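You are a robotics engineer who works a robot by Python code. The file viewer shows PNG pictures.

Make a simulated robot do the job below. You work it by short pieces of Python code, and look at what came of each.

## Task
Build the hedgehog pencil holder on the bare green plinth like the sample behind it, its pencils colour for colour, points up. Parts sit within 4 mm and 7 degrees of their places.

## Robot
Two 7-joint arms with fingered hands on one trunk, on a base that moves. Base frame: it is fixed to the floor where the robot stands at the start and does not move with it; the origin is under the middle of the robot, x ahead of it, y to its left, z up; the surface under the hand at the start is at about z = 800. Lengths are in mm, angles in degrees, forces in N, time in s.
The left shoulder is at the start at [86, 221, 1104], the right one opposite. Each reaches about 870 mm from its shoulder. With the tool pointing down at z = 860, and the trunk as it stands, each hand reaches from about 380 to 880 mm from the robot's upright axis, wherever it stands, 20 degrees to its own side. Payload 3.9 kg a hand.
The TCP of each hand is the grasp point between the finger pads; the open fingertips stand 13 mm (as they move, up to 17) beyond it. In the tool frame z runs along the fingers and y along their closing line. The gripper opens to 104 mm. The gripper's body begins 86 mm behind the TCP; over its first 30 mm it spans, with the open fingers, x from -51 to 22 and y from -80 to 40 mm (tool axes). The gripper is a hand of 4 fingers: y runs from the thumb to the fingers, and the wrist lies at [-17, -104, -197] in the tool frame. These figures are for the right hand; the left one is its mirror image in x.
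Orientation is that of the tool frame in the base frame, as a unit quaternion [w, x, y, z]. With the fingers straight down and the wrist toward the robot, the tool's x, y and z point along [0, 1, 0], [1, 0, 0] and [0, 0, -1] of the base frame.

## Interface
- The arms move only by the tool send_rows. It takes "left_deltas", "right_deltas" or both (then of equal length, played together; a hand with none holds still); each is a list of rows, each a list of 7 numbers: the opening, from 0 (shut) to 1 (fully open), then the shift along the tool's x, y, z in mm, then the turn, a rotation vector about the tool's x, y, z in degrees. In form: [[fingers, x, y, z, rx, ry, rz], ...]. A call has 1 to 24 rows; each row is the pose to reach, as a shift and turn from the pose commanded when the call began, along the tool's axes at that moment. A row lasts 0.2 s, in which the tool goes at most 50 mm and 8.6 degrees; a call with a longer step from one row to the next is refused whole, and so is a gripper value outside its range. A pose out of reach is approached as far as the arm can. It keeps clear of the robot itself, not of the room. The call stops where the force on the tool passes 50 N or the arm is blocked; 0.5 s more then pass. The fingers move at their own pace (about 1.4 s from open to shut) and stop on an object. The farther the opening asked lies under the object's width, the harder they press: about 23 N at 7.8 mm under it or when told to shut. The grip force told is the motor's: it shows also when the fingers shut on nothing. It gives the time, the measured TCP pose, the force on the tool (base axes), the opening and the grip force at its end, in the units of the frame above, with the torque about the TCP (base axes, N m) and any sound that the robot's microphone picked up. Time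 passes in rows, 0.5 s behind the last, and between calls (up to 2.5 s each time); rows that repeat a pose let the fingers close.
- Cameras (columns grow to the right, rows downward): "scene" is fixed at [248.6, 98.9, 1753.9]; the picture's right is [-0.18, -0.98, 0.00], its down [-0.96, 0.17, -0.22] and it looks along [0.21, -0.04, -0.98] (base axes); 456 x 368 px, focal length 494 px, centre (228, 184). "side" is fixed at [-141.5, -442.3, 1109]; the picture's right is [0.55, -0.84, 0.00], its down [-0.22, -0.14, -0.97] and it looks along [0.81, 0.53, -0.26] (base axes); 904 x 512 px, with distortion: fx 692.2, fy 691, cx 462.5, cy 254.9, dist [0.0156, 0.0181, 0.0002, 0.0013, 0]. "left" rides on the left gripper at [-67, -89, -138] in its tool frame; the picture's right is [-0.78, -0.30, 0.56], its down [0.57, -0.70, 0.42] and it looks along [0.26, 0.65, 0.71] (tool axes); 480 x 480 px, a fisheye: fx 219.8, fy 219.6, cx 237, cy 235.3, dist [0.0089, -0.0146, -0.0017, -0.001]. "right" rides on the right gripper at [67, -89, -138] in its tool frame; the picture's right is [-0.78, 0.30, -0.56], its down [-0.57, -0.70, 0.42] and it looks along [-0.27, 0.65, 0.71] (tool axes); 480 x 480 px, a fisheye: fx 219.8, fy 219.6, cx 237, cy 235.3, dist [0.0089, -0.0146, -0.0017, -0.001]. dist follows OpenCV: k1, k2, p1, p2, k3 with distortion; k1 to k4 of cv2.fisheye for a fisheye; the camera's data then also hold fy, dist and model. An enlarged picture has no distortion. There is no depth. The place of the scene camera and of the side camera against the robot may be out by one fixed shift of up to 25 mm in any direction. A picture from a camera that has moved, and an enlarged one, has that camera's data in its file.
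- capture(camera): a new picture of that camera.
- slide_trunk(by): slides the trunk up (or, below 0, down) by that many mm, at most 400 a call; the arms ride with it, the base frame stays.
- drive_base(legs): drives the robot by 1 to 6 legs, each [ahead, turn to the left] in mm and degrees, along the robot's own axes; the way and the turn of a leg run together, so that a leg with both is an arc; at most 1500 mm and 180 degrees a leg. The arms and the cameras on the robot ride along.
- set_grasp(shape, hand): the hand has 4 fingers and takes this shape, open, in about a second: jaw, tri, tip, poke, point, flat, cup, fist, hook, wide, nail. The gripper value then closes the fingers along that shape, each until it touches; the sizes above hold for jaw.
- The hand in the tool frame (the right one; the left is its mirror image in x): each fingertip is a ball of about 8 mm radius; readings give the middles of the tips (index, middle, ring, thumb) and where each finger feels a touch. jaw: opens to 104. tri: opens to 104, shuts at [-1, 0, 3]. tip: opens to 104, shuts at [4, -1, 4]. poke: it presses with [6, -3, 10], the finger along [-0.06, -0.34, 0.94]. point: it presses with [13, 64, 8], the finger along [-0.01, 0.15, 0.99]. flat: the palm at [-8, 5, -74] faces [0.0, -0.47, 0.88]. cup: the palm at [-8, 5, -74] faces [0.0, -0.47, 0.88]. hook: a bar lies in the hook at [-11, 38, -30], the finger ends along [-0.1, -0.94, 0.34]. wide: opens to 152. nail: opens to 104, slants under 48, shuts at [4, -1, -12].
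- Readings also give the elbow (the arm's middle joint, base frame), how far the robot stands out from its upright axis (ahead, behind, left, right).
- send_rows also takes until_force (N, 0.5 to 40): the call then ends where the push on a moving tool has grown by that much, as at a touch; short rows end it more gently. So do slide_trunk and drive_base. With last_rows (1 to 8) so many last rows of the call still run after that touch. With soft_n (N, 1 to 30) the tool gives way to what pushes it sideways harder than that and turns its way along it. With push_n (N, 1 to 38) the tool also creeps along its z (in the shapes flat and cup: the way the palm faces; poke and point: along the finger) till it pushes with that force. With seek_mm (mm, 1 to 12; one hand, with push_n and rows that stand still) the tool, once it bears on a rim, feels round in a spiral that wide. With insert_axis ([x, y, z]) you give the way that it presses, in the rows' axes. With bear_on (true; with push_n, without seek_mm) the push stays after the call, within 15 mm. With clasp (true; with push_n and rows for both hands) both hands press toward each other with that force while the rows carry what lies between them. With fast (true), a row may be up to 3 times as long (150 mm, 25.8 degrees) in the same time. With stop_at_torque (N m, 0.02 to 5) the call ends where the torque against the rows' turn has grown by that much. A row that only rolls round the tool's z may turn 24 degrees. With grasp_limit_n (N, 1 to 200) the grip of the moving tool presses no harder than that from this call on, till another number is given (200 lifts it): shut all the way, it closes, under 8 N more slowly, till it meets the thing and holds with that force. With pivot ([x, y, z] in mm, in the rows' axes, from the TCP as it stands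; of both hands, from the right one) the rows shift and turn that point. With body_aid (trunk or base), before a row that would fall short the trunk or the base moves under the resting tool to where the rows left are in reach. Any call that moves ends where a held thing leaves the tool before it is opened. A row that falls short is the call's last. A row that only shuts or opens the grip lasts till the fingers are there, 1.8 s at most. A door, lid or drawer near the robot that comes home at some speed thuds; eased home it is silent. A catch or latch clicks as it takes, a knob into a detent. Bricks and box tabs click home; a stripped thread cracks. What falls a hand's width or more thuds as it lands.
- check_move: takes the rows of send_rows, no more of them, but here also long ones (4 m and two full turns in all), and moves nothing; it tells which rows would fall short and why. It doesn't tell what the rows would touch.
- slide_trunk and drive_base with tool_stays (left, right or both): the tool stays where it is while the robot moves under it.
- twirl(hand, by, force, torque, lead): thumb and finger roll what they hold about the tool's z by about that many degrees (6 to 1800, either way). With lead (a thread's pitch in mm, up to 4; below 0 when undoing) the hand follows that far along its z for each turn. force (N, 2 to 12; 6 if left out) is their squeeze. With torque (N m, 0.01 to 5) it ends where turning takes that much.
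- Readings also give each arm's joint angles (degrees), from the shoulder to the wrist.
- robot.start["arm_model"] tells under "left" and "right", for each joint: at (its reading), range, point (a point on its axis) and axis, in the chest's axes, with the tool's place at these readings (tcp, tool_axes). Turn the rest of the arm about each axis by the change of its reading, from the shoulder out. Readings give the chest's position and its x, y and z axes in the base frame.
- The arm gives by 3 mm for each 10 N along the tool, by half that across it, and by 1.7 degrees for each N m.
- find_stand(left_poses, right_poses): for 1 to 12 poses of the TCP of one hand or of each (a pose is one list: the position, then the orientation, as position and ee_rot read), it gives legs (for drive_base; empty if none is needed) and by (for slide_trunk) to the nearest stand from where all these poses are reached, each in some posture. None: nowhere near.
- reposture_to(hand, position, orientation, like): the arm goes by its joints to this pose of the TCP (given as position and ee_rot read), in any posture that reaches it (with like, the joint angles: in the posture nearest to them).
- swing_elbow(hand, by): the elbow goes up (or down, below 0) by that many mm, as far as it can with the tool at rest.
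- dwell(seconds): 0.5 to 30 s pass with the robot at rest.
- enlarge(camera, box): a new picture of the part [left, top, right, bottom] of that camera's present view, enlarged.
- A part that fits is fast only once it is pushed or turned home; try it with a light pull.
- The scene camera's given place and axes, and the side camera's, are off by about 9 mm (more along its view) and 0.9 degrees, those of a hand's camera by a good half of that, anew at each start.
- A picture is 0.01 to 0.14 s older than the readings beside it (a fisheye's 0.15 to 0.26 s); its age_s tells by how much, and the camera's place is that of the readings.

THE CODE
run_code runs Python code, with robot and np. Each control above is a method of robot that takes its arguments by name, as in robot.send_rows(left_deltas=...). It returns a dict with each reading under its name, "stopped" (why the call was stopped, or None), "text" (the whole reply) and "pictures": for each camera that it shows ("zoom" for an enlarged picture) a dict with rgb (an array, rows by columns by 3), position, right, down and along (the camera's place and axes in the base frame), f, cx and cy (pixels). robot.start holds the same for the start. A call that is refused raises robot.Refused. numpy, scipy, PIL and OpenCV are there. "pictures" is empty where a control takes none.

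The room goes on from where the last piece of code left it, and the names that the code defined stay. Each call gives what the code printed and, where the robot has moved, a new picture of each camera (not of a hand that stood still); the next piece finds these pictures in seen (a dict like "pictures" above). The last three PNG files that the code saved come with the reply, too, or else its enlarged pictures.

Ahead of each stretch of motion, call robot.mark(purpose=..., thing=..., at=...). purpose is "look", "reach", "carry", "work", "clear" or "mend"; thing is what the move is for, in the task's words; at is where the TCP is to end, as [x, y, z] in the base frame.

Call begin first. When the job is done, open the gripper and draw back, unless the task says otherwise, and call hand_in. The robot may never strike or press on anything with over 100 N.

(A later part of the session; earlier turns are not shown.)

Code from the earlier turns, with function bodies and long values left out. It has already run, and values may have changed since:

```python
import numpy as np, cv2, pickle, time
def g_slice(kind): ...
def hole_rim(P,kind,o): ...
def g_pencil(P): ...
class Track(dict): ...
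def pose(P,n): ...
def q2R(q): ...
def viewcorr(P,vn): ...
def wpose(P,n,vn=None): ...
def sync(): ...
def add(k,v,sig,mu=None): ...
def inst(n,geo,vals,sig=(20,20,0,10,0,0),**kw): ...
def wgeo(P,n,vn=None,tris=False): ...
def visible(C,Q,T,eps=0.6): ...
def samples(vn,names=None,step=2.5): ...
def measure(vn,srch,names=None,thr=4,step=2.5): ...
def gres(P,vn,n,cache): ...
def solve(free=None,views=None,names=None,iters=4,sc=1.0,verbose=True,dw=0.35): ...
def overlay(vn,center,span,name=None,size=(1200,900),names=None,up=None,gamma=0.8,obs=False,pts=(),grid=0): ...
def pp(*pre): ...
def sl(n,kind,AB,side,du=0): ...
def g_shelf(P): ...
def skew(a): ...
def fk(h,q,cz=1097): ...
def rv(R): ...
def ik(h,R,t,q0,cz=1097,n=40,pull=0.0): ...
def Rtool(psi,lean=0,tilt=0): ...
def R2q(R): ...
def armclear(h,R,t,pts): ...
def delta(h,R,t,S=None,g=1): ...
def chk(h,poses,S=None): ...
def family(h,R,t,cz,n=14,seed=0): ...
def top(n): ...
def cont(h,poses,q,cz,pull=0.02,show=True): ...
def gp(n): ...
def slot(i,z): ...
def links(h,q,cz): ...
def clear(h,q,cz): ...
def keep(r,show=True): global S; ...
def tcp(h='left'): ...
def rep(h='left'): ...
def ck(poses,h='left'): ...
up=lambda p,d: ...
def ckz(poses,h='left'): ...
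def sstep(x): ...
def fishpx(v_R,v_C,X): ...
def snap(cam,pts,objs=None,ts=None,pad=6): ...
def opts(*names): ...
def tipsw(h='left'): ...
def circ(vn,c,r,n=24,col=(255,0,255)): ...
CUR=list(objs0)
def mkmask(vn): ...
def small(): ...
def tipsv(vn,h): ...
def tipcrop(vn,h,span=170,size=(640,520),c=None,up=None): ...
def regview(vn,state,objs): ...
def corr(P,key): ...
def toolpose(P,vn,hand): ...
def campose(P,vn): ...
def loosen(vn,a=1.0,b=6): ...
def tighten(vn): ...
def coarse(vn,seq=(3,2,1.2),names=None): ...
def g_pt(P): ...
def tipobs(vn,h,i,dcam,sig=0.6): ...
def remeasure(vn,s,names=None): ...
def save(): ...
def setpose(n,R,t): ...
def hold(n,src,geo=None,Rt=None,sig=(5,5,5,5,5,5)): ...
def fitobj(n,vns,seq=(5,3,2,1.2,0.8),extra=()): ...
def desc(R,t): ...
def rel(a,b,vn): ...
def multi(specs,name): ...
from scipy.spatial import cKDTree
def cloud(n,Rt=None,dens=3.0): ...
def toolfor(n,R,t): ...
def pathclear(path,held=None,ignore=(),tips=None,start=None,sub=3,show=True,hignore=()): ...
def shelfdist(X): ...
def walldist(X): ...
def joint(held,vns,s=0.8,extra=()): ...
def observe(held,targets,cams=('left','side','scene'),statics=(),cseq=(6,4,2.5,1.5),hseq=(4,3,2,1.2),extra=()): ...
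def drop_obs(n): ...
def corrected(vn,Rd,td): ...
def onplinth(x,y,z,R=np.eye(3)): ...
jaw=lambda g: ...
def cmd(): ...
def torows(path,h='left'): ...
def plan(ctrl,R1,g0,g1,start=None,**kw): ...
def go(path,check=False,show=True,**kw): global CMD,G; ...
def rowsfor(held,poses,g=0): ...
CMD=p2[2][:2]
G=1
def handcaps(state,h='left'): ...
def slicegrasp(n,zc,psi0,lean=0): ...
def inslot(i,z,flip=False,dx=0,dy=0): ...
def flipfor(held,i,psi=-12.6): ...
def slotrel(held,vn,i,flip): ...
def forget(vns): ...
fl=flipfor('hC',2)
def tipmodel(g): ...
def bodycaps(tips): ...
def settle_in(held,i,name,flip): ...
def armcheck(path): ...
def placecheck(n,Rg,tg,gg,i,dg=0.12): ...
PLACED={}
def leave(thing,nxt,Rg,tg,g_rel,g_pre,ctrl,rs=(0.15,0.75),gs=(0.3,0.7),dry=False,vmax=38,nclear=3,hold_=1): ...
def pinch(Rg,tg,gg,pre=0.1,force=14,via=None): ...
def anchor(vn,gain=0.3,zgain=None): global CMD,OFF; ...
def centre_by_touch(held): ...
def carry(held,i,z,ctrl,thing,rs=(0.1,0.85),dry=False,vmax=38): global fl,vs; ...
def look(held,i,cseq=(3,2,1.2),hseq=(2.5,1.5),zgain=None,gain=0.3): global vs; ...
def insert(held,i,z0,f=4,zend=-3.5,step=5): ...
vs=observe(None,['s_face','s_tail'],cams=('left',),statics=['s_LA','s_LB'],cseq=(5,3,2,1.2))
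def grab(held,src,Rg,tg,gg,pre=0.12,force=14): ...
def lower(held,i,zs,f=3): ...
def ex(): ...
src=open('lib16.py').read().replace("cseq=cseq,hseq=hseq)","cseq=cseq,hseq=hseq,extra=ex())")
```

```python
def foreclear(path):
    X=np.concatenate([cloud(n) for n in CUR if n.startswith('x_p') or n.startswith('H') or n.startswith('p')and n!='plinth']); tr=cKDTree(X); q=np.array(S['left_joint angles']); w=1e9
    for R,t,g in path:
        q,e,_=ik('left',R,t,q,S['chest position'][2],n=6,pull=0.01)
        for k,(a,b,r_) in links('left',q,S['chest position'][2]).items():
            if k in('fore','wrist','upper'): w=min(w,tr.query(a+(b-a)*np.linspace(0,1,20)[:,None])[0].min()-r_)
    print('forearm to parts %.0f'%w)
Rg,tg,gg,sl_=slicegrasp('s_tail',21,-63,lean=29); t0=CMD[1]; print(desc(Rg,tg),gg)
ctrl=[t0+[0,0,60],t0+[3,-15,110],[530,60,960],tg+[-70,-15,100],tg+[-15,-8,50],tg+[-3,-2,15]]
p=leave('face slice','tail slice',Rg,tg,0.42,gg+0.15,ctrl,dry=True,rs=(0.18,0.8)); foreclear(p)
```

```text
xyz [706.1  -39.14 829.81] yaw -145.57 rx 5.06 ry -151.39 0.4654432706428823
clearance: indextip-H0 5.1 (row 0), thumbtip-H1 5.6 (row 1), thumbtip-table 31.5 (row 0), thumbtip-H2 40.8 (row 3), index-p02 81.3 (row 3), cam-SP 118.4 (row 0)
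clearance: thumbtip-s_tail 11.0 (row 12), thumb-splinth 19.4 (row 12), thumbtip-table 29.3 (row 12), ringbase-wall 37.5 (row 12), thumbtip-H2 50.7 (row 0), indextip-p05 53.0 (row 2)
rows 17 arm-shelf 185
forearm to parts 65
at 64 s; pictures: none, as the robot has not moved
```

```python
r=leave('face slice','tail slice',Rg,tg,0.42,gg+0.15,ctrl,rs=(0.18,0.8),hold_=2)
forget(vs); vs=observe(None,['s_tail'],cams=('left',),statics=['s_LA','s_LB','splinth'],cseq=(5,3,2,1.2)); anchor(vs[0])
multi([(vs[0],tg,170,(800,600))],'a')
```

```text
clearance: indextip-H0 5.1 (row 0), thumbtip-H1 5.6 (row 1), thumbtip-table 31.5 (row 0), thumbtip-H2 40.8 (row 3), index-p02 81.3 (row 3), cam-SP 118.4 (row 0)
clearance: thumbtip-s_tail 11.0 (row 12), thumb-splinth 19.4 (row 12), thumbtip-table 29.3 (row 12), ringbase-wall 37.5 (row 12), thumbtip-H2 50.7 (row 0), indextip-p05 53.0 (row 2)
rows 17 arm-shelf 185
t 69.5 rows 16  pos [702.6 -42.6 844.5] read-aim [-0.5 -1.5 -0.3] [ 0.   0.3 -0.1] F [0.42, -0.16, -0.02] open 66.0 grip 0.1
   tips [[-10.6, 39.0, 5.2], [10.9, -4.0, -46.4], [30.3, -6.9, -54.4], [0.0, -40.7, 2.8]] touch None q [  79   22 -116   64   16  -22   68] chest z 1246.4 []
given cam - expected [1.18 1.84 0.19]
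n 1230 par 6 median |r| {'left_67': 0.057}
Tl43 e0=0.15(0.01) e1=0.01(0.03) e2=-0.06(0.02) e3=1.71(0.03) e4=1.26(0.03) e5=0.62(0.03)
true-aim [ 1.21 -0.2   0.31] [ 0.17  0.31 -0.14]
at 69 s; pictures: scene, left, side, a.png
```

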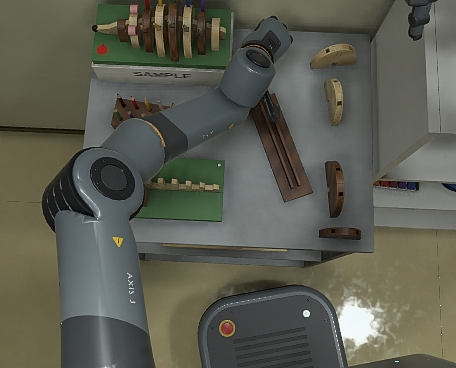

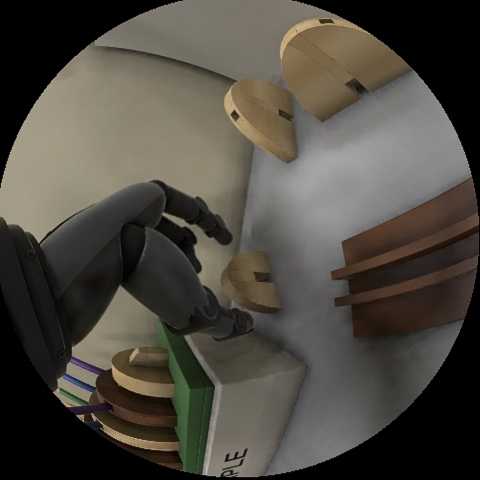

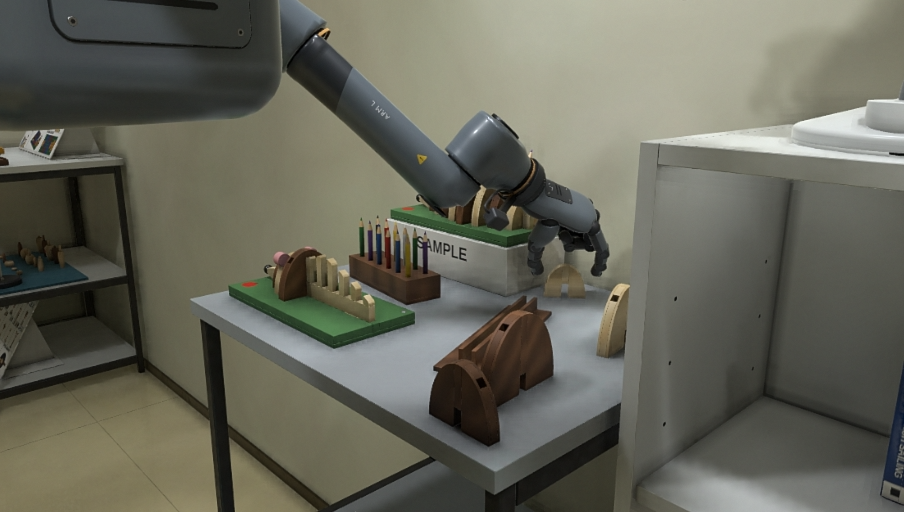

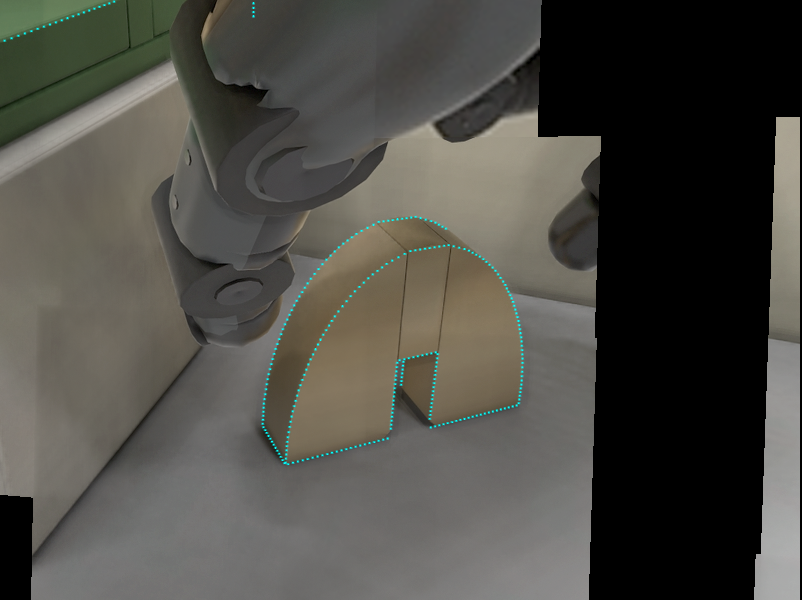

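```python
if grab('hT','s_tail',Rg,tg,gg):
    ctrl=lambda a,b:[a+[-3,-2,30],a+[-70,-20,85],b+[40,-50,45],b+[0,0,35],b]
    p=carry('hT',7,48,ctrl,'tail slice',rs=(0.2,0.85),dry=True); foreclear(p)
```

```text
t 71.8 rows 5  pos [705.3 -39.8 830.8] read-aim [-0.8 -0.7  1. ] [-0.1 -0.2  0.1] F [0.13, 0.14, 0.43] open 42.5 grip 13.8
   tips [[-9.0, 28.0, 3.7], [10.6, -3.2, -51.6], [30.1, -7.0, -59.1], [2.1, -31.1, 3.3]] touch [[-9.2, 24.0, 6.1], None, None, [-1.0, -24.9, 5.8]] q [  78   21 -115   61   13  -21   69] chest z 1242.8 []
grip ok True
clearance: thumbtip-splinth 20.8 (row 0), thumbtip-table 21.1 (row 0), ringbase-wall 36.4 (row 0), ring-x_spine 57.5 (row 1), wrist-x_p6n 59.9 (row 0), indexbase-s_LA 67.2 (row 0)
clearance: HELD-SP 10.0 (row 9), thumbtip-splinth 31.9 (row 0), HELD-cradle 39.9 (row 0), thumbtip-table 65.9 (row 0), ringbase-wall 69.3 (row 0), ring-x_spine 69.4 (row 0)
rows 12 arm-shelf 153
forearm to parts 62
at 72 s; pictures: scene, left, side
```

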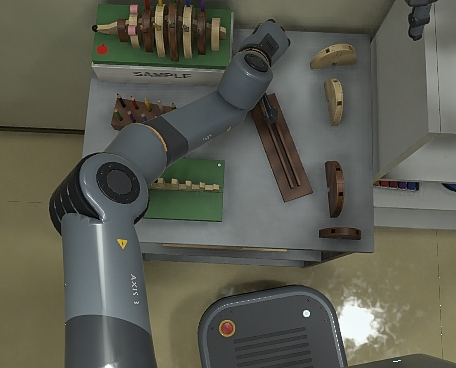

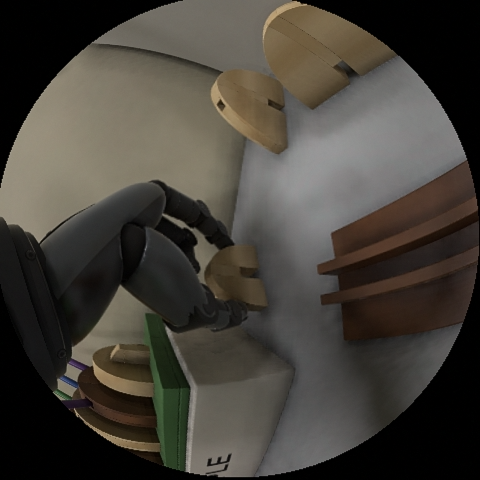

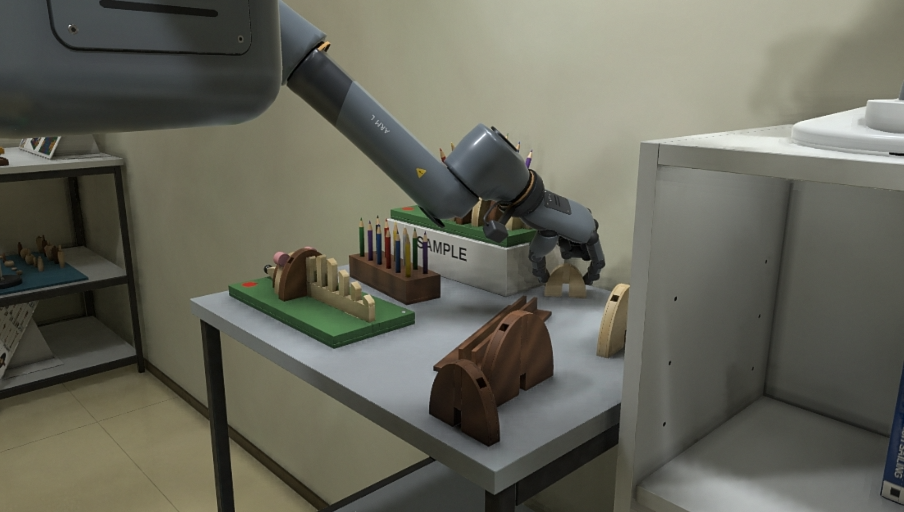

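```python
carry('hT',7,48,ctrl,'tail slice',rs=(0.2,0.85))
```

```text
clearance: thumbtip-splinth 20.8 (row 0), thumbtip-table 21.1 (row 0), ringbase-wall 36.4 (row 0), ring-x_spine 57.5 (row 1), wrist-x_p6n 59.9 (row 0), indexbase-s_LA 67.2 (row 0)
clearance: HELD-SP 10.0 (row 9), thumbtip-splinth 31.9 (row 0), HELD-cradle 39.9 (row 0), thumbtip-table 65.9 (row 0), ringbase-wall 69.3 (row 0), ring-x_spine 69.4 (row 0)
rows 12 arm-shelf 153
t 74.8 rows 14  pos [442.  103.4 894. ] read-aim [-0.  -1.9  0.4] [ 0.2  0.1 -0.2] F [-0.17, -0.22, -0.7] open 41.4 grip 13.9
   tips [[-9.0, 28.0, 3.7], [10.9, -1.4, -56.2], [30.7, -4.1, -64.1], [0.2, -30.0, 3.4]] touch [[-9.3, 23.5, 6.0], None, None, [-2.0, -24.7, 4.5]] q [  84   43 -119  130   26  -95  108] chest z 1243.0 []
given cam - expected [-0.69 -1.32 -0.13]
n 308 par 6 median |r| {'left_68': 0.108, 'side_69': 0.349}
n 2264 par 36 median |r| {'left_68': 0.059, 'side_69': 0.084, 'scene_70': 0.088}
Tl44 e0=0.11(0.04) e1=-0.07(0.04) e2=0.04(0.02) e3=0.65(0.08) e4=0.24(0.08) e5=-0.47(0.10)
hT x=-16.80(0.16) y=-2.03(0.24) z=24.97(0.31) yaw=-169.25(0.24) rx=-0.18(0.35) ry=-151.07(0.38)
true-aim [ 0.65 -1.64 -0.05] [ 0.31  0.02 -0.16]
in slot 7: xyz [ 1.25  1.4  46.31] yaw -2.29 rx -0.40 ry 0.39 | bridge x 1.39
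at 75 s; pictures: scene, left, side, a.png
```

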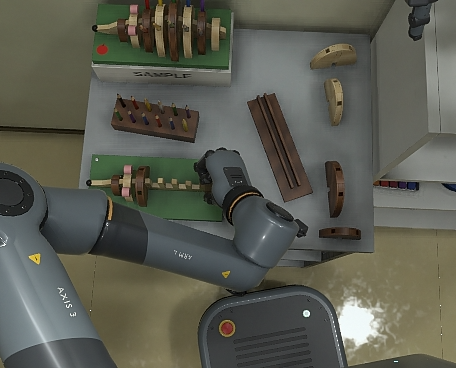

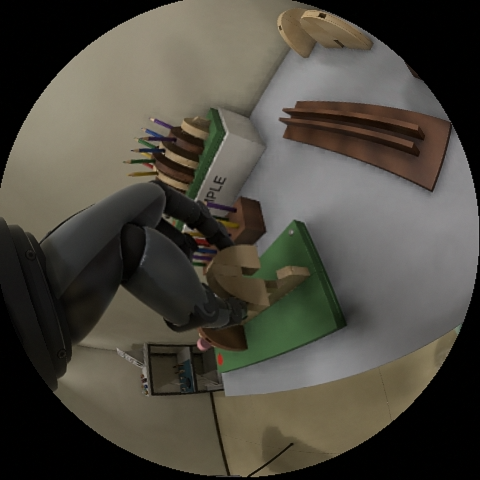

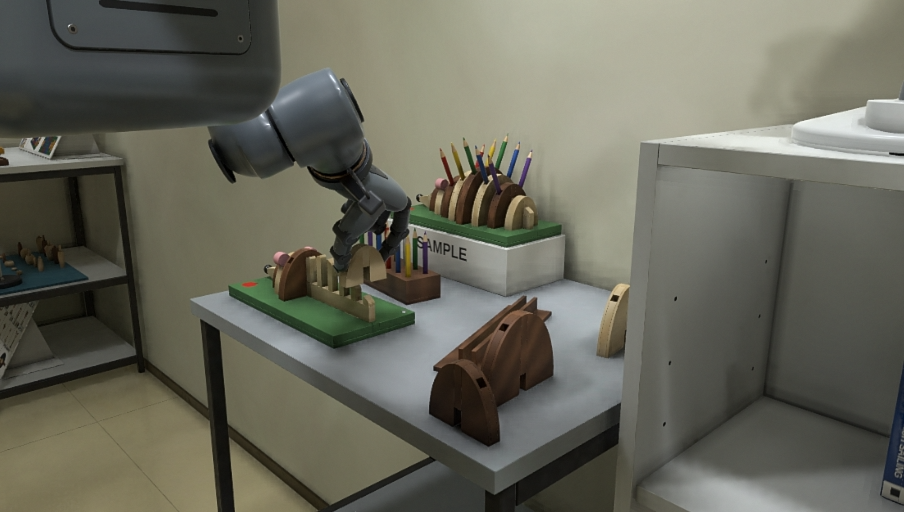

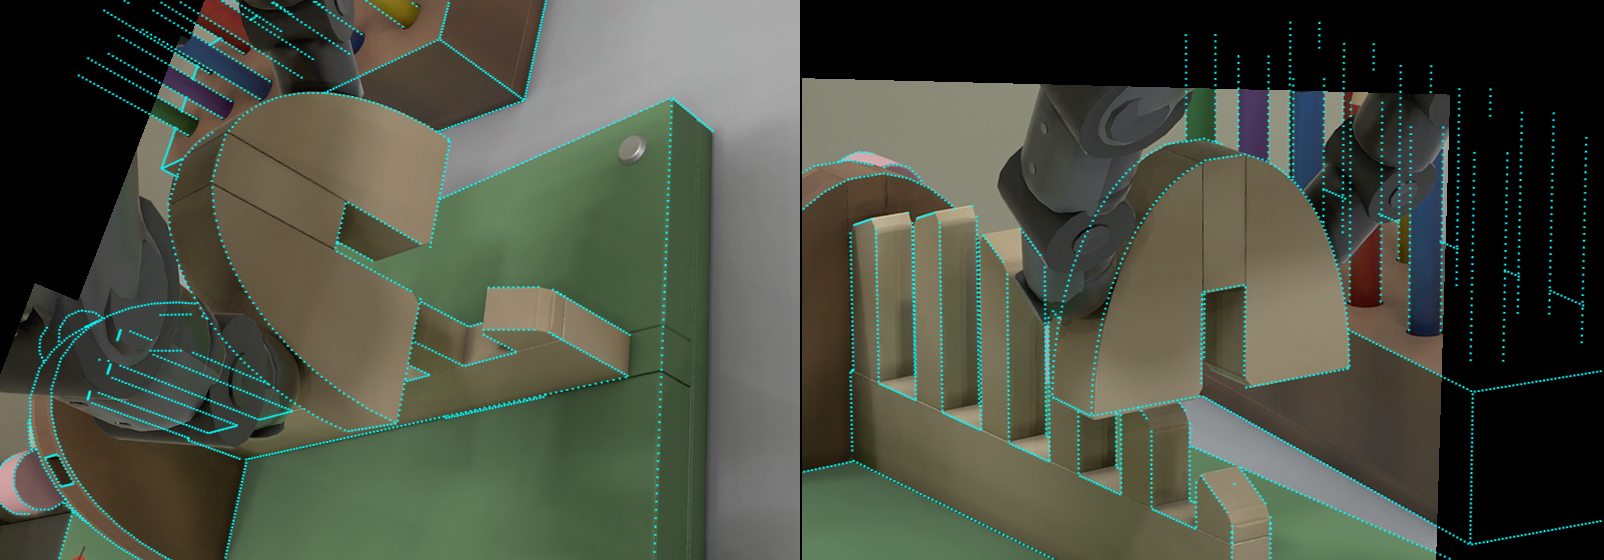

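```python
anchor(vs[0],0.25)
insert('hT',7,44.5)
```

```text
true-aim [ 0.45 -1.15 -0.04] [ 0.22  0.02 -0.11]
t 77.8 rows 11 STOP: stopped in row 11 (left hand): the force on the tool changed pos [440.8 107.5 848.4] read-aim [-0.5  2.1  4.7] [-0.1 -0.1  0. ] F [-0.3, 0.8, 1.1] open 41.3 grip 13.7
   tips [[-9.0, 28.0, 3.7], [10.9, -1.4, -56.2], [30.7, -4.1, -64.1], [0.8, -28.9, 2.9]] touch [[-8.6, 24.2, 5.6], None, None, [-0.5, -24.3, 5.4]] q [  79   38 -122  123   24  -94  113] chest z 1246.9 []
given cam - expected [-0.39 -3.15  0.15]
n 244 par 6 median |r| {'left_71': 0.044, 'side_72': 0.115}
n 1617 par 36 median |r| {'left_71': 0.041, 'side_72': 0.078, 'scene_73': 0.077}
Tl46 e0=-0.04(0.04) e1=0.01(0.05) e2=0.01(0.03) e3=0.33(0.10) e4=-1.63(0.11) e5=-0.80(0.11)
hT x=-17.20(0.15) y=-2.24(0.23) z=24.64(0.29) yaw=-169.46(0.20) rx=-0.45(0.31) ry=-151.32(0.35)
true-aim [-0.17  0.48 -0.77] [-0.15 -0.05  0.05]
in slot 7: xyz [ 0.19 -0.23  0.51] yaw 0.43 rx -0.05 ry 0.10 | bridge x 0.23
at 78 s; pictures: scene, left, side, a.png
```

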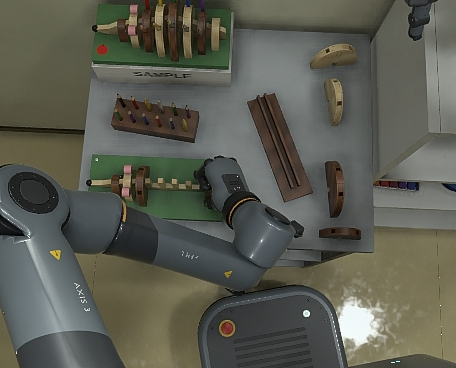

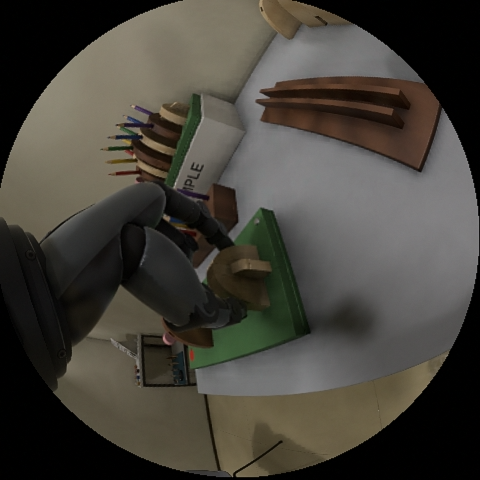

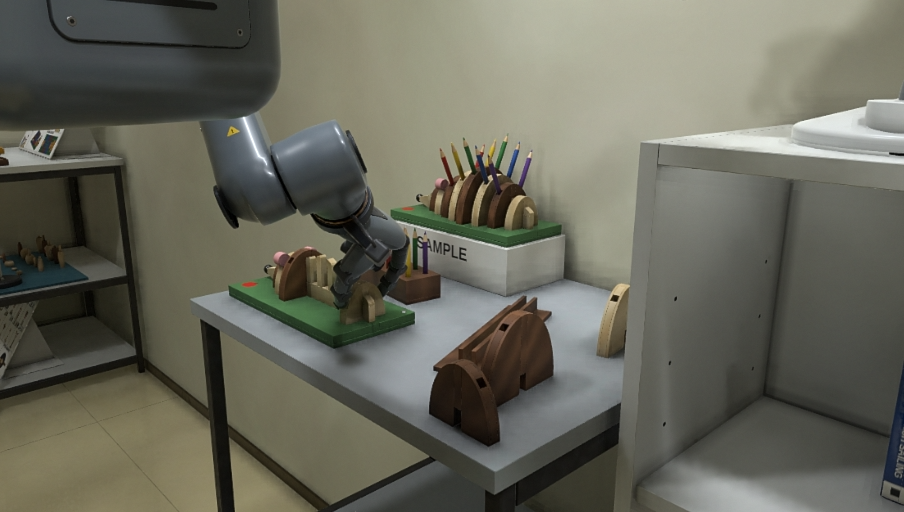

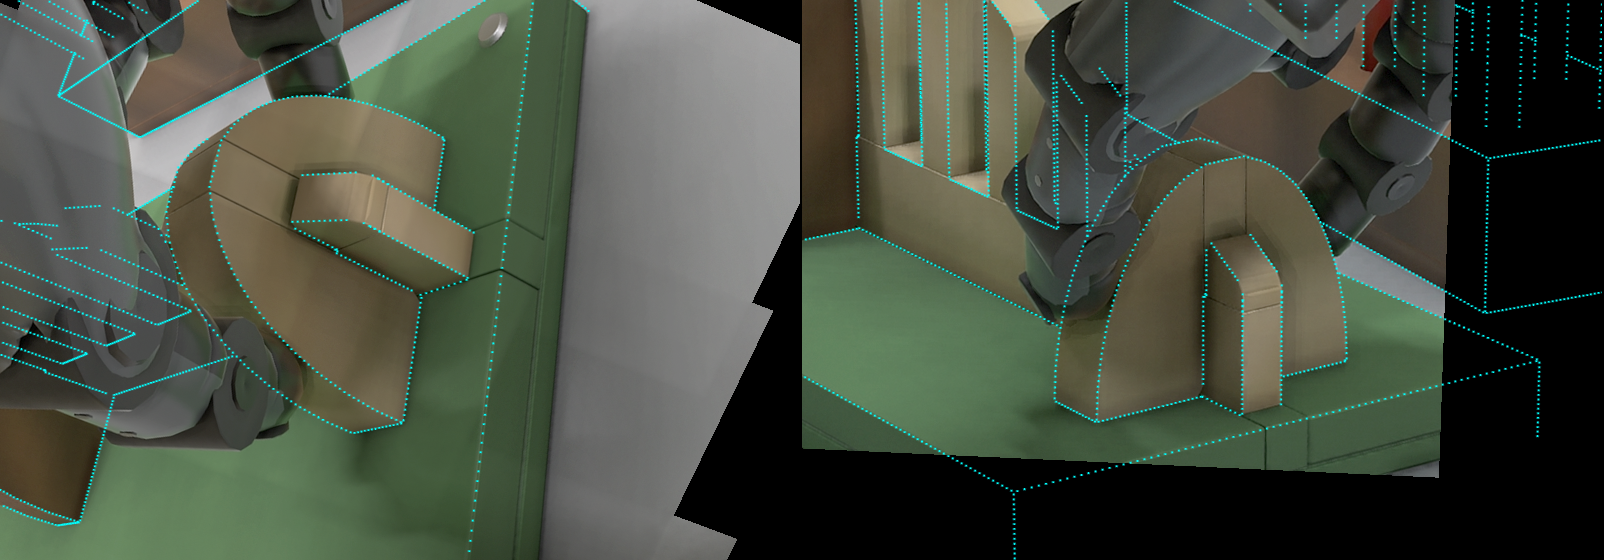

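```python
settle_in('hT',7,'H7',fl)
Rg,tg,gg,sl_=slicegrasp('s_D',30,-103,lean=4); t0=CMD[1]; print(desc(Rg,tg),gg)
ctrl=[t0+[0,-10,50],t0+[-20,-70,80],tg+[15,40,105],tg+[0,0,65],tg+[0,0,15]]
p=leave('tail slice','brown slice',Rg,tg,0.54,gg+0.16,ctrl,dry=True,rs=(0.15,0.78)); foreclear(p)
pathclear([(Rg,tg,gg+0.03)],tips=tipmodel,start=(Rg,tg),g0=gg+.15); placecheck('s_D',Rg,tg,gg,6)
print(robot.check_move(left_deltas=torows(p+[(Rg,tg,1)]))['text'][:200])
```

```text
xyz [ 318.72 -130.49  837.2 ] yaw 174.00 rx 1.29 ry -176.13 0.6246473418340401
clearance: indextip-H7 4.8 (row 0), thumbtip-table 37.7 (row 0), cam-s_D 88.7 (row 0), cam-s_BB 127.5 (row 1), cam-shelf 185.0 (row 1), indexbase-wall 299.2 (row 0)
clearance: thumbtip-s_D 12.4 (row 13), ring-s_BB 31.8 (row 13), thumbtip-table 39.6 (row 13), thumbtip-H7 74.2 (row 0), indextip-cradle 93.0 (row 3), palm-shelf 94.9 (row 13)
rows 18 arm-shelf 111
forearm to parts 170
clearance: thumbtip-s_D 0.2 (row 0), ring-s_BB 21.9 (row 0), thumbtip-table 24.2 (row 0), palm-shelf 94.9 (row 0), wrist-wall 378.0 (row 0)
place clearance: ring-SP 12.5 (row 1), thumbtip-H7 17.3 (row 1), thumbtip-table 39.7 (row 1), index-p05 73.0 (row 0), cam-shelf 273.1 (row 0), indexbase-wall 294.7 (row 2)
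every row is in reach
left fingertips at the last pose, as now bent (base frame): [[307.0, -158.0, 834.0], [326.0, -128.0, 895.0], [344.0, -128.0, 904.0], [322.0, -102.0, 834.0]]
at 78 s; pictures: scene, side
```

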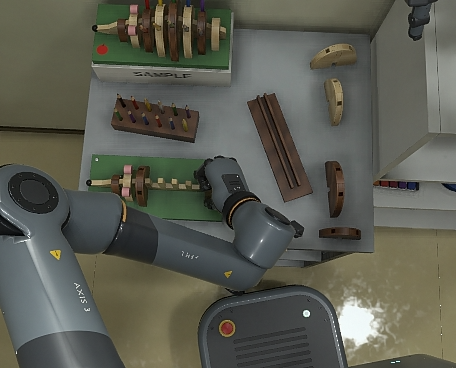

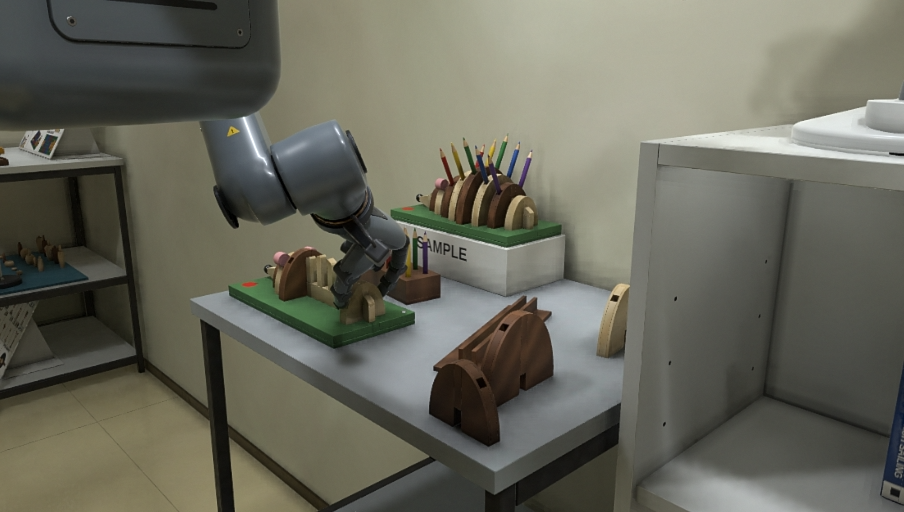

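```python
r=leave('tail slice','brown slice',Rg,tg,0.54,gg+0.16,ctrl,rs=(0.15,0.78),hold_=2)
forget(vs); vs=observe(None,['s_D'],cams=('left',),statics=['s_BB','s_LB','plinth'],cseq=(5,3,2,1.2)); anchor(vs[0],0.4)
multi([(vs[0],tg,200,(800,600))],'a')
```

```text
clearance: indextip-H7 4.8 (row 0), thumbtip-table 37.7 (row 0), cam-s_D 88.7 (row 0), cam-s_BB 127.5 (row 1), cam-shelf 185.0 (row 1), indexbase-wall 299.2 (row 0)
clearance: thumbtip-s_D 12.4 (row 13), ring-s_BB 31.8 (row 13), thumbtip-table 39.6 (row 13), thumbtip-H7 74.2 (row 0), indextip-cradle 93.0 (row 3), palm-shelf 94.9 (row 13)
rows 18 arm-shelf 111
t 83.5 rows 17  pos [ 319.5 -129.5  853.3] read-aim [0.8 1.  1.1] [-0.1  0.   0.1] F [0.01, -0.29, 0.3] open 80.6 grip 0.1
   tips [[-10.9, 46.8, 3.5], [11.9, -4.3, -45.7], [30.4, -7.1, -53.7], [-0.3, -48.7, 3.0]] touch None q [  87   30 -119  117   18  -18   56] chest z 1245.8 []
given cam - expected [-0.4  -0.04  0.75]
n 472 par 6 median |r| {'left_74': 0.073}
Tl48 e0=-0.04(0.10) e1=-0.15(0.04) e2=-0.06(0.03) e3=0.36(0.11) e4=-1.07(0.17) e5=-0.55(0.20)
true-aim [ 1.15 -0.08  0.55] [-0.16 -0.14  0.05]
at 83 s; pictures: scene, left, side, a.png
```

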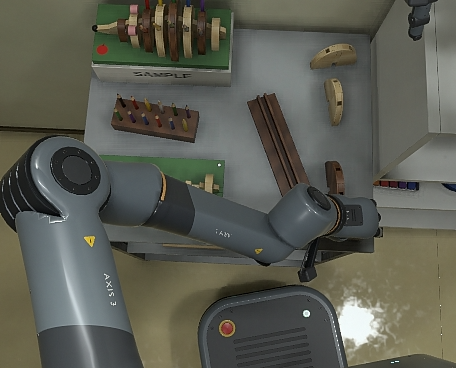

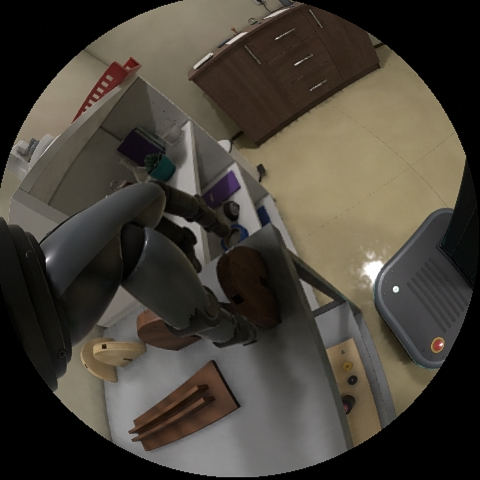

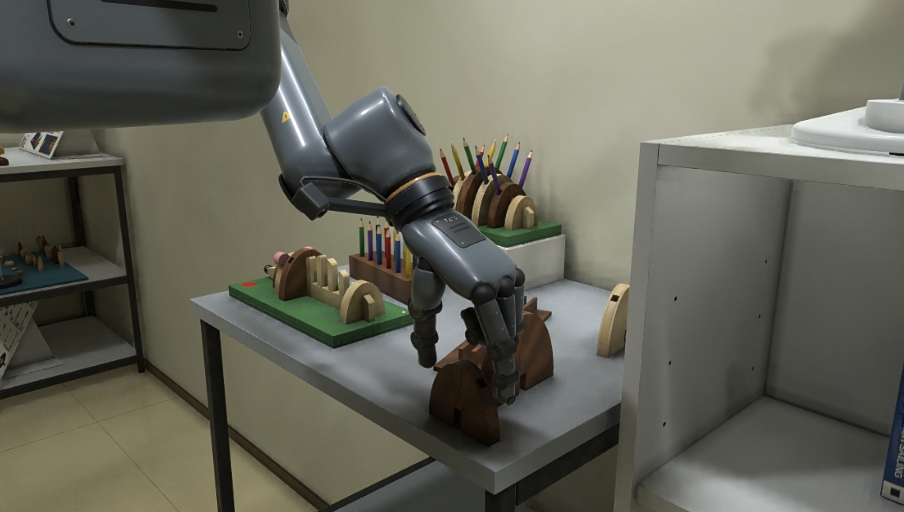

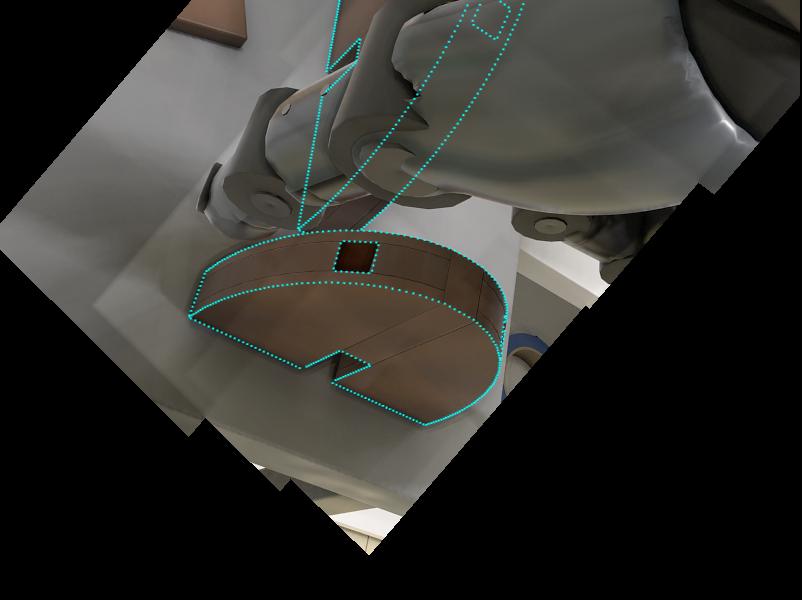

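```python
if grab('hD','s_D',Rg,tg,gg):
    ctrl=lambda a,b:[a+[0,0,55],a+[15,70,100],b+[-25,-60,45],b+[0,0,30],b]
    p=carry('hD',6,57,ctrl,'brown slice',rs=(0.12,0.85),dry=True)
    if min(pathclear(p[2:-2],'hD',start=p[1][:2],show=False),99)>8: carry('hD',6,57,ctrl,'brown slice',rs=(0.12,0.85))
```

```text
t 86.0 rows 5  pos [ 317.5 -130.7  838.5] read-aim [-1.2 -0.2  1.3] [-0.1  0.   0.2] F [-0.01, -0.16, 0.59] open 63.4 grip 14.1
   tips [[-9.9, 37.3, 5.4], [11.0, -2.8, -52.3], [29.9, -6.8, -60.1], [1.6, -38.8, 3.5]] touch [[-10.1, 31.9, 5.7], None, None, [0.2, -33.1, 6.2]] q [  84   29 -119  115   17  -18   56] chest z 1245.8 []
grip ok True
clearance: ring-s_BB 25.4 (row 0), indextip-table 28.6 (row 0), palm-shelf 95.1 (row 0), wrist-wall 378.0 (row 0)
clearance: HELD-SP 9.7 (row 13), HELD-s_BB 35.8 (row 2), HELD-H7 36.2 (row 12), index-p05 75.7 (row 13), indextip-table 78.5 (row 0), HELD-cradle 91.1 (row 6)
rows 16 arm-shelf 112
clearance: ring-s_BB 25.4 (row 0), indextip-table 28.6 (row 0), palm-shelf 95.1 (row 0), wrist-wall 378.0 (row 0)
clearance: HELD-SP 9.7 (row 13), HELD-s_BB 35.8 (row 2), HELD-H7 36.2 (row 12), index-p05 75.7 (row 13), indextip-table 78.5 (row 0), HELD-cradle 91.1 (row 6)
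rows 16 arm-shelf 112
t 89.7 rows 18  pos [447.4 129.9 908.5] read-aim [-0.8 -2.  -1.4] [-0.2  0.1 -0. ] F [-0.14, -0.41, -0.58] open 60.8 grip 13.8
   tips [[-9.9, 37.3, 5.4], [10.6, -1.4, -56.7], [30.2, -4.6, -64.2], [0.0, -38.0, 2.5]] touch [[-10.1, 31.7, 5.5], None, None, [-1.2, -32.6, 5.3]] q [  88   69 -126  138   13  -61  114] chest z 1247.1 []
given cam - expected [-0.93  1.53  0.53]
n 431 par 6 median |r| {'left_75': 0.103, 'side_76': 0.08}
n 2384 par 42 median |r| {'left_75': 0.057, 'side_76': 0.069, 'scene_77': 0.058}
Tl50 e0=0.12(0.05) e1=0.05(0.05) e2=0.09(0.02) e3=-1.38(0.09) e4=1.30(0.09) e5=0.20(0.13)
hD x=-8.10(0.11) y=0.62(0.18) z=37.96(0.21) yaw=-172.29(0.14) rx=-0.66(0.17) ry=-175.41(0.15)
true-aim [-2.2  -0.73 -1.16] [-0.03  0.14  0.06]
in slot 6: xyz [ 1.35  0.06 53.07] yaw -0.18 rx -0.03 ry -0.65 | bridge x 1.12
at 90 s; pictures: scene, left, side, a.png
```

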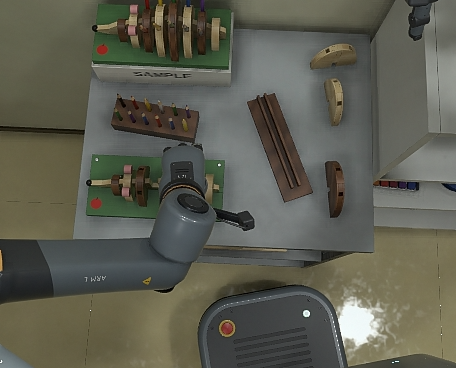

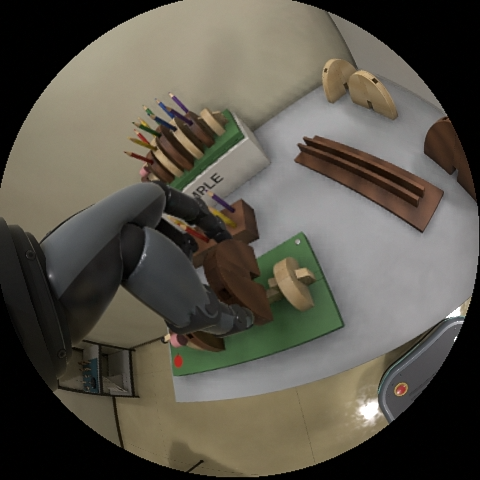

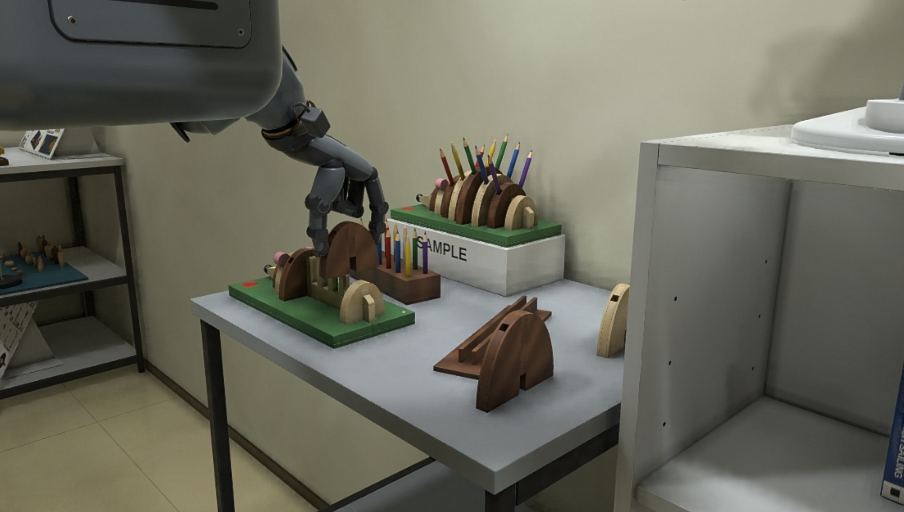

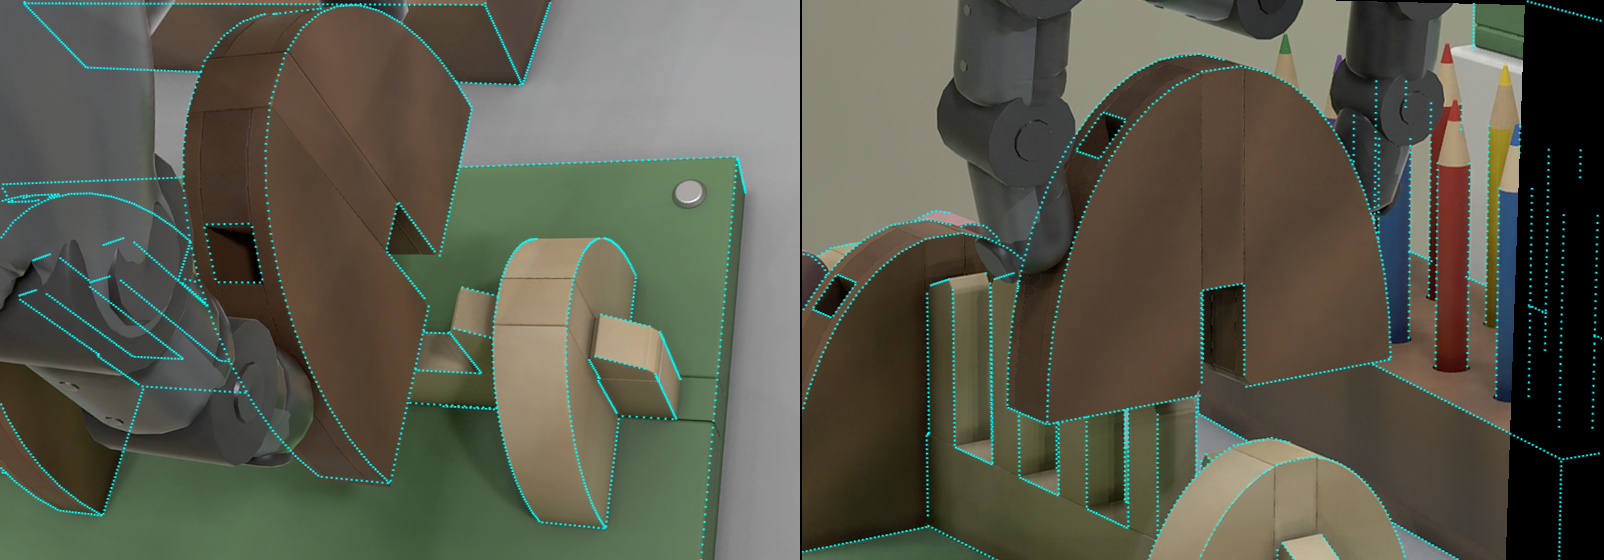

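```python
anchor(vs[0],0.2)
insert('hD',6,51.5)
```

```text
true-aim [-1.54 -0.51 -0.82] [-0.02  0.1   0.04]
t 92.1 rows 12 STOP: stopped in row 9 (left hand): the force on the tool changed  pos [445.1 133.  876.1] read-aim [-1.   0.9 23.9] [-0.3  0.  -0.2] F [-0.2, -0.6, 1.0] open 58.8 grip 14.3
   tips [[-10.1, 35.4, 3.8], [10.6, -1.4, -56.7], [30.2, -4.6, -64.2], [0.0, -38.0, 2.5]] touch [[-9.9, 31.7, 6.0], None, None, [-0.9, -31.5, 4.8]] q [  83   65 -126  133    9  -62  116] chest z 1247.0 []
given cam - expected [-1.09  0.08 -0.22]
n 364 par 6 median |r| {'left_78': 0.05, 'side_79': 0.061}
n 1985 par 42 median |r| {'left_78': 0.059, 'side_79': 0.069, 'scene_80': 0.062}
Tl52 e0=0.08(0.05) e1=-0.15(0.06) e2=-0.09(0.03) e3=-0.22(0.08) e4=-0.52(0.07) e5=-0.62(0.13)
hD x=-8.01(0.12) y=-0.64(0.16) z=37.49(0.21) yaw=-171.89(0.13) rx=-0.79(0.19) ry=-175.68(0.17)
true-aim [-1.24  0.37 -0.58] [-0.27 -0.13 -0.29]
in slot 6: xyz [ 0.25 -2.55 20.24] yaw -0.72 rx 0.03 ry 0.04 | bridge x 0.26
at 92 s; pictures: scene, left, side, a.png
```

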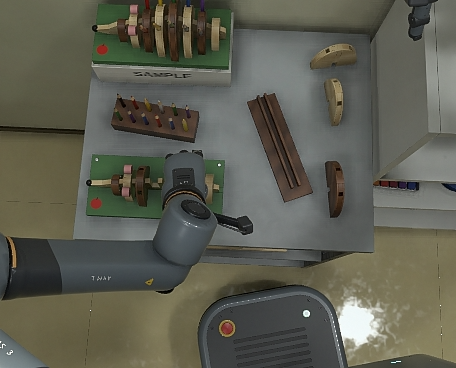

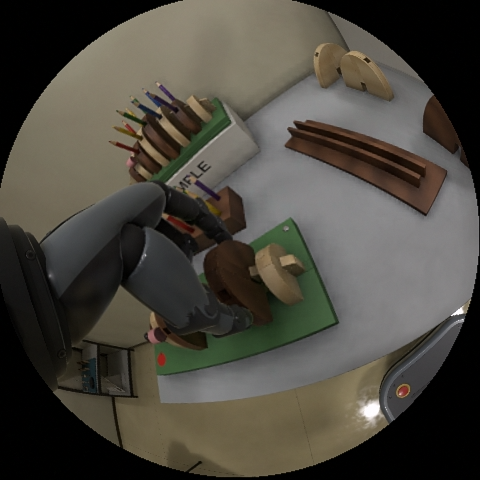

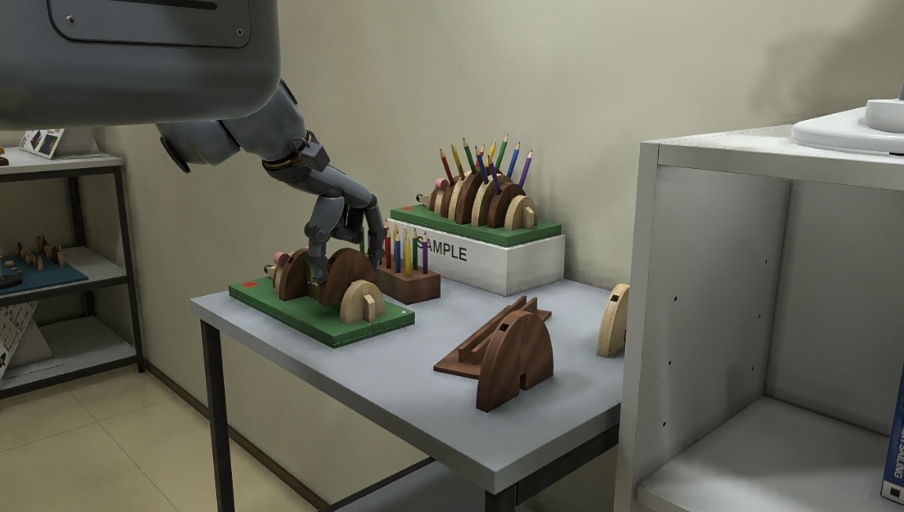

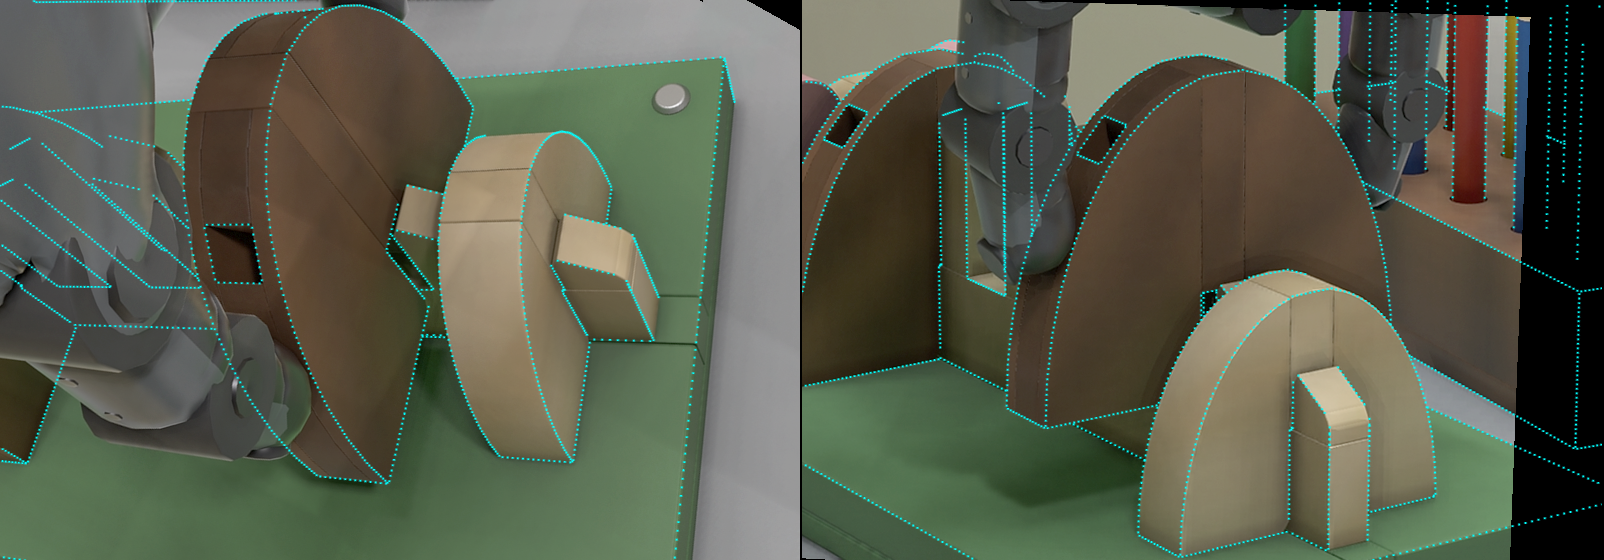

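```python
anchor(vs[0],0.8,1.0)
r=go(rowsfor('hD',[inslot(6,z,fl) for z in(21.2,21,19,15,10,5,1,-2,-3.5)],G),until_force=4)
look('hD',6,hseq=(3,2,1.2),zgain=0.7)
```

```text
true-aim [-0.87  0.26 -0.17] [-0.19 -0.09 -0.2 ]
t 94.7 rows 9 STOP: stopped in row 9 (left hand): the force on the tool changed  pos [448.  132.6 856.8] read-aim [0.6 0.4 5.1] [0.  0.  0.3] F [-0.3, -0.2, 1.5] open 57.5 grip 13.8
   tips [[-10.1, 35.4, 3.8], [10.6, -1.4, -56.7], [30.2, -4.6, -64.2], [1.7, -37.0, 3.1]] touch [[-9.6, 31.7, 5.2], None, None, [-0.1, -31.7, 4.7]] q [  80   63 -125  130    7  -62  118] chest z 1247.0 []
given cam - expected [-0.31 -0.37 -0.05]
n 316 par 6 median |r| {'left_81': 0.07, 'side_82': 0.087}
n 1949 par 42 median |r| {'left_81': 0.053, 'side_82': 0.068, 'scene_83': 0.06}
Tl54 e0=0.01(0.05) e1=-0.05(0.06) e2=0.02(0.03) e3=-0.15(0.07) e4=-1.13(0.06) e5=-0.49(0.12)
hD x=-7.64(0.15) y=-0.75(0.17) z=38.25(0.21) yaw=-170.99(0.18) rx=-0.78(0.22) ry=-175.51(0.22)
true-aim [ 0.48 -0.72 -0.53] [ 0.03 -0.04  0.28]
in slot 6: xyz [0.12 0.17 0.31] yaw -0.75 rx -0.03 ry -0.12 | bridge x 0.08
at 95 s; pictures: scene, left, side, a.png
```

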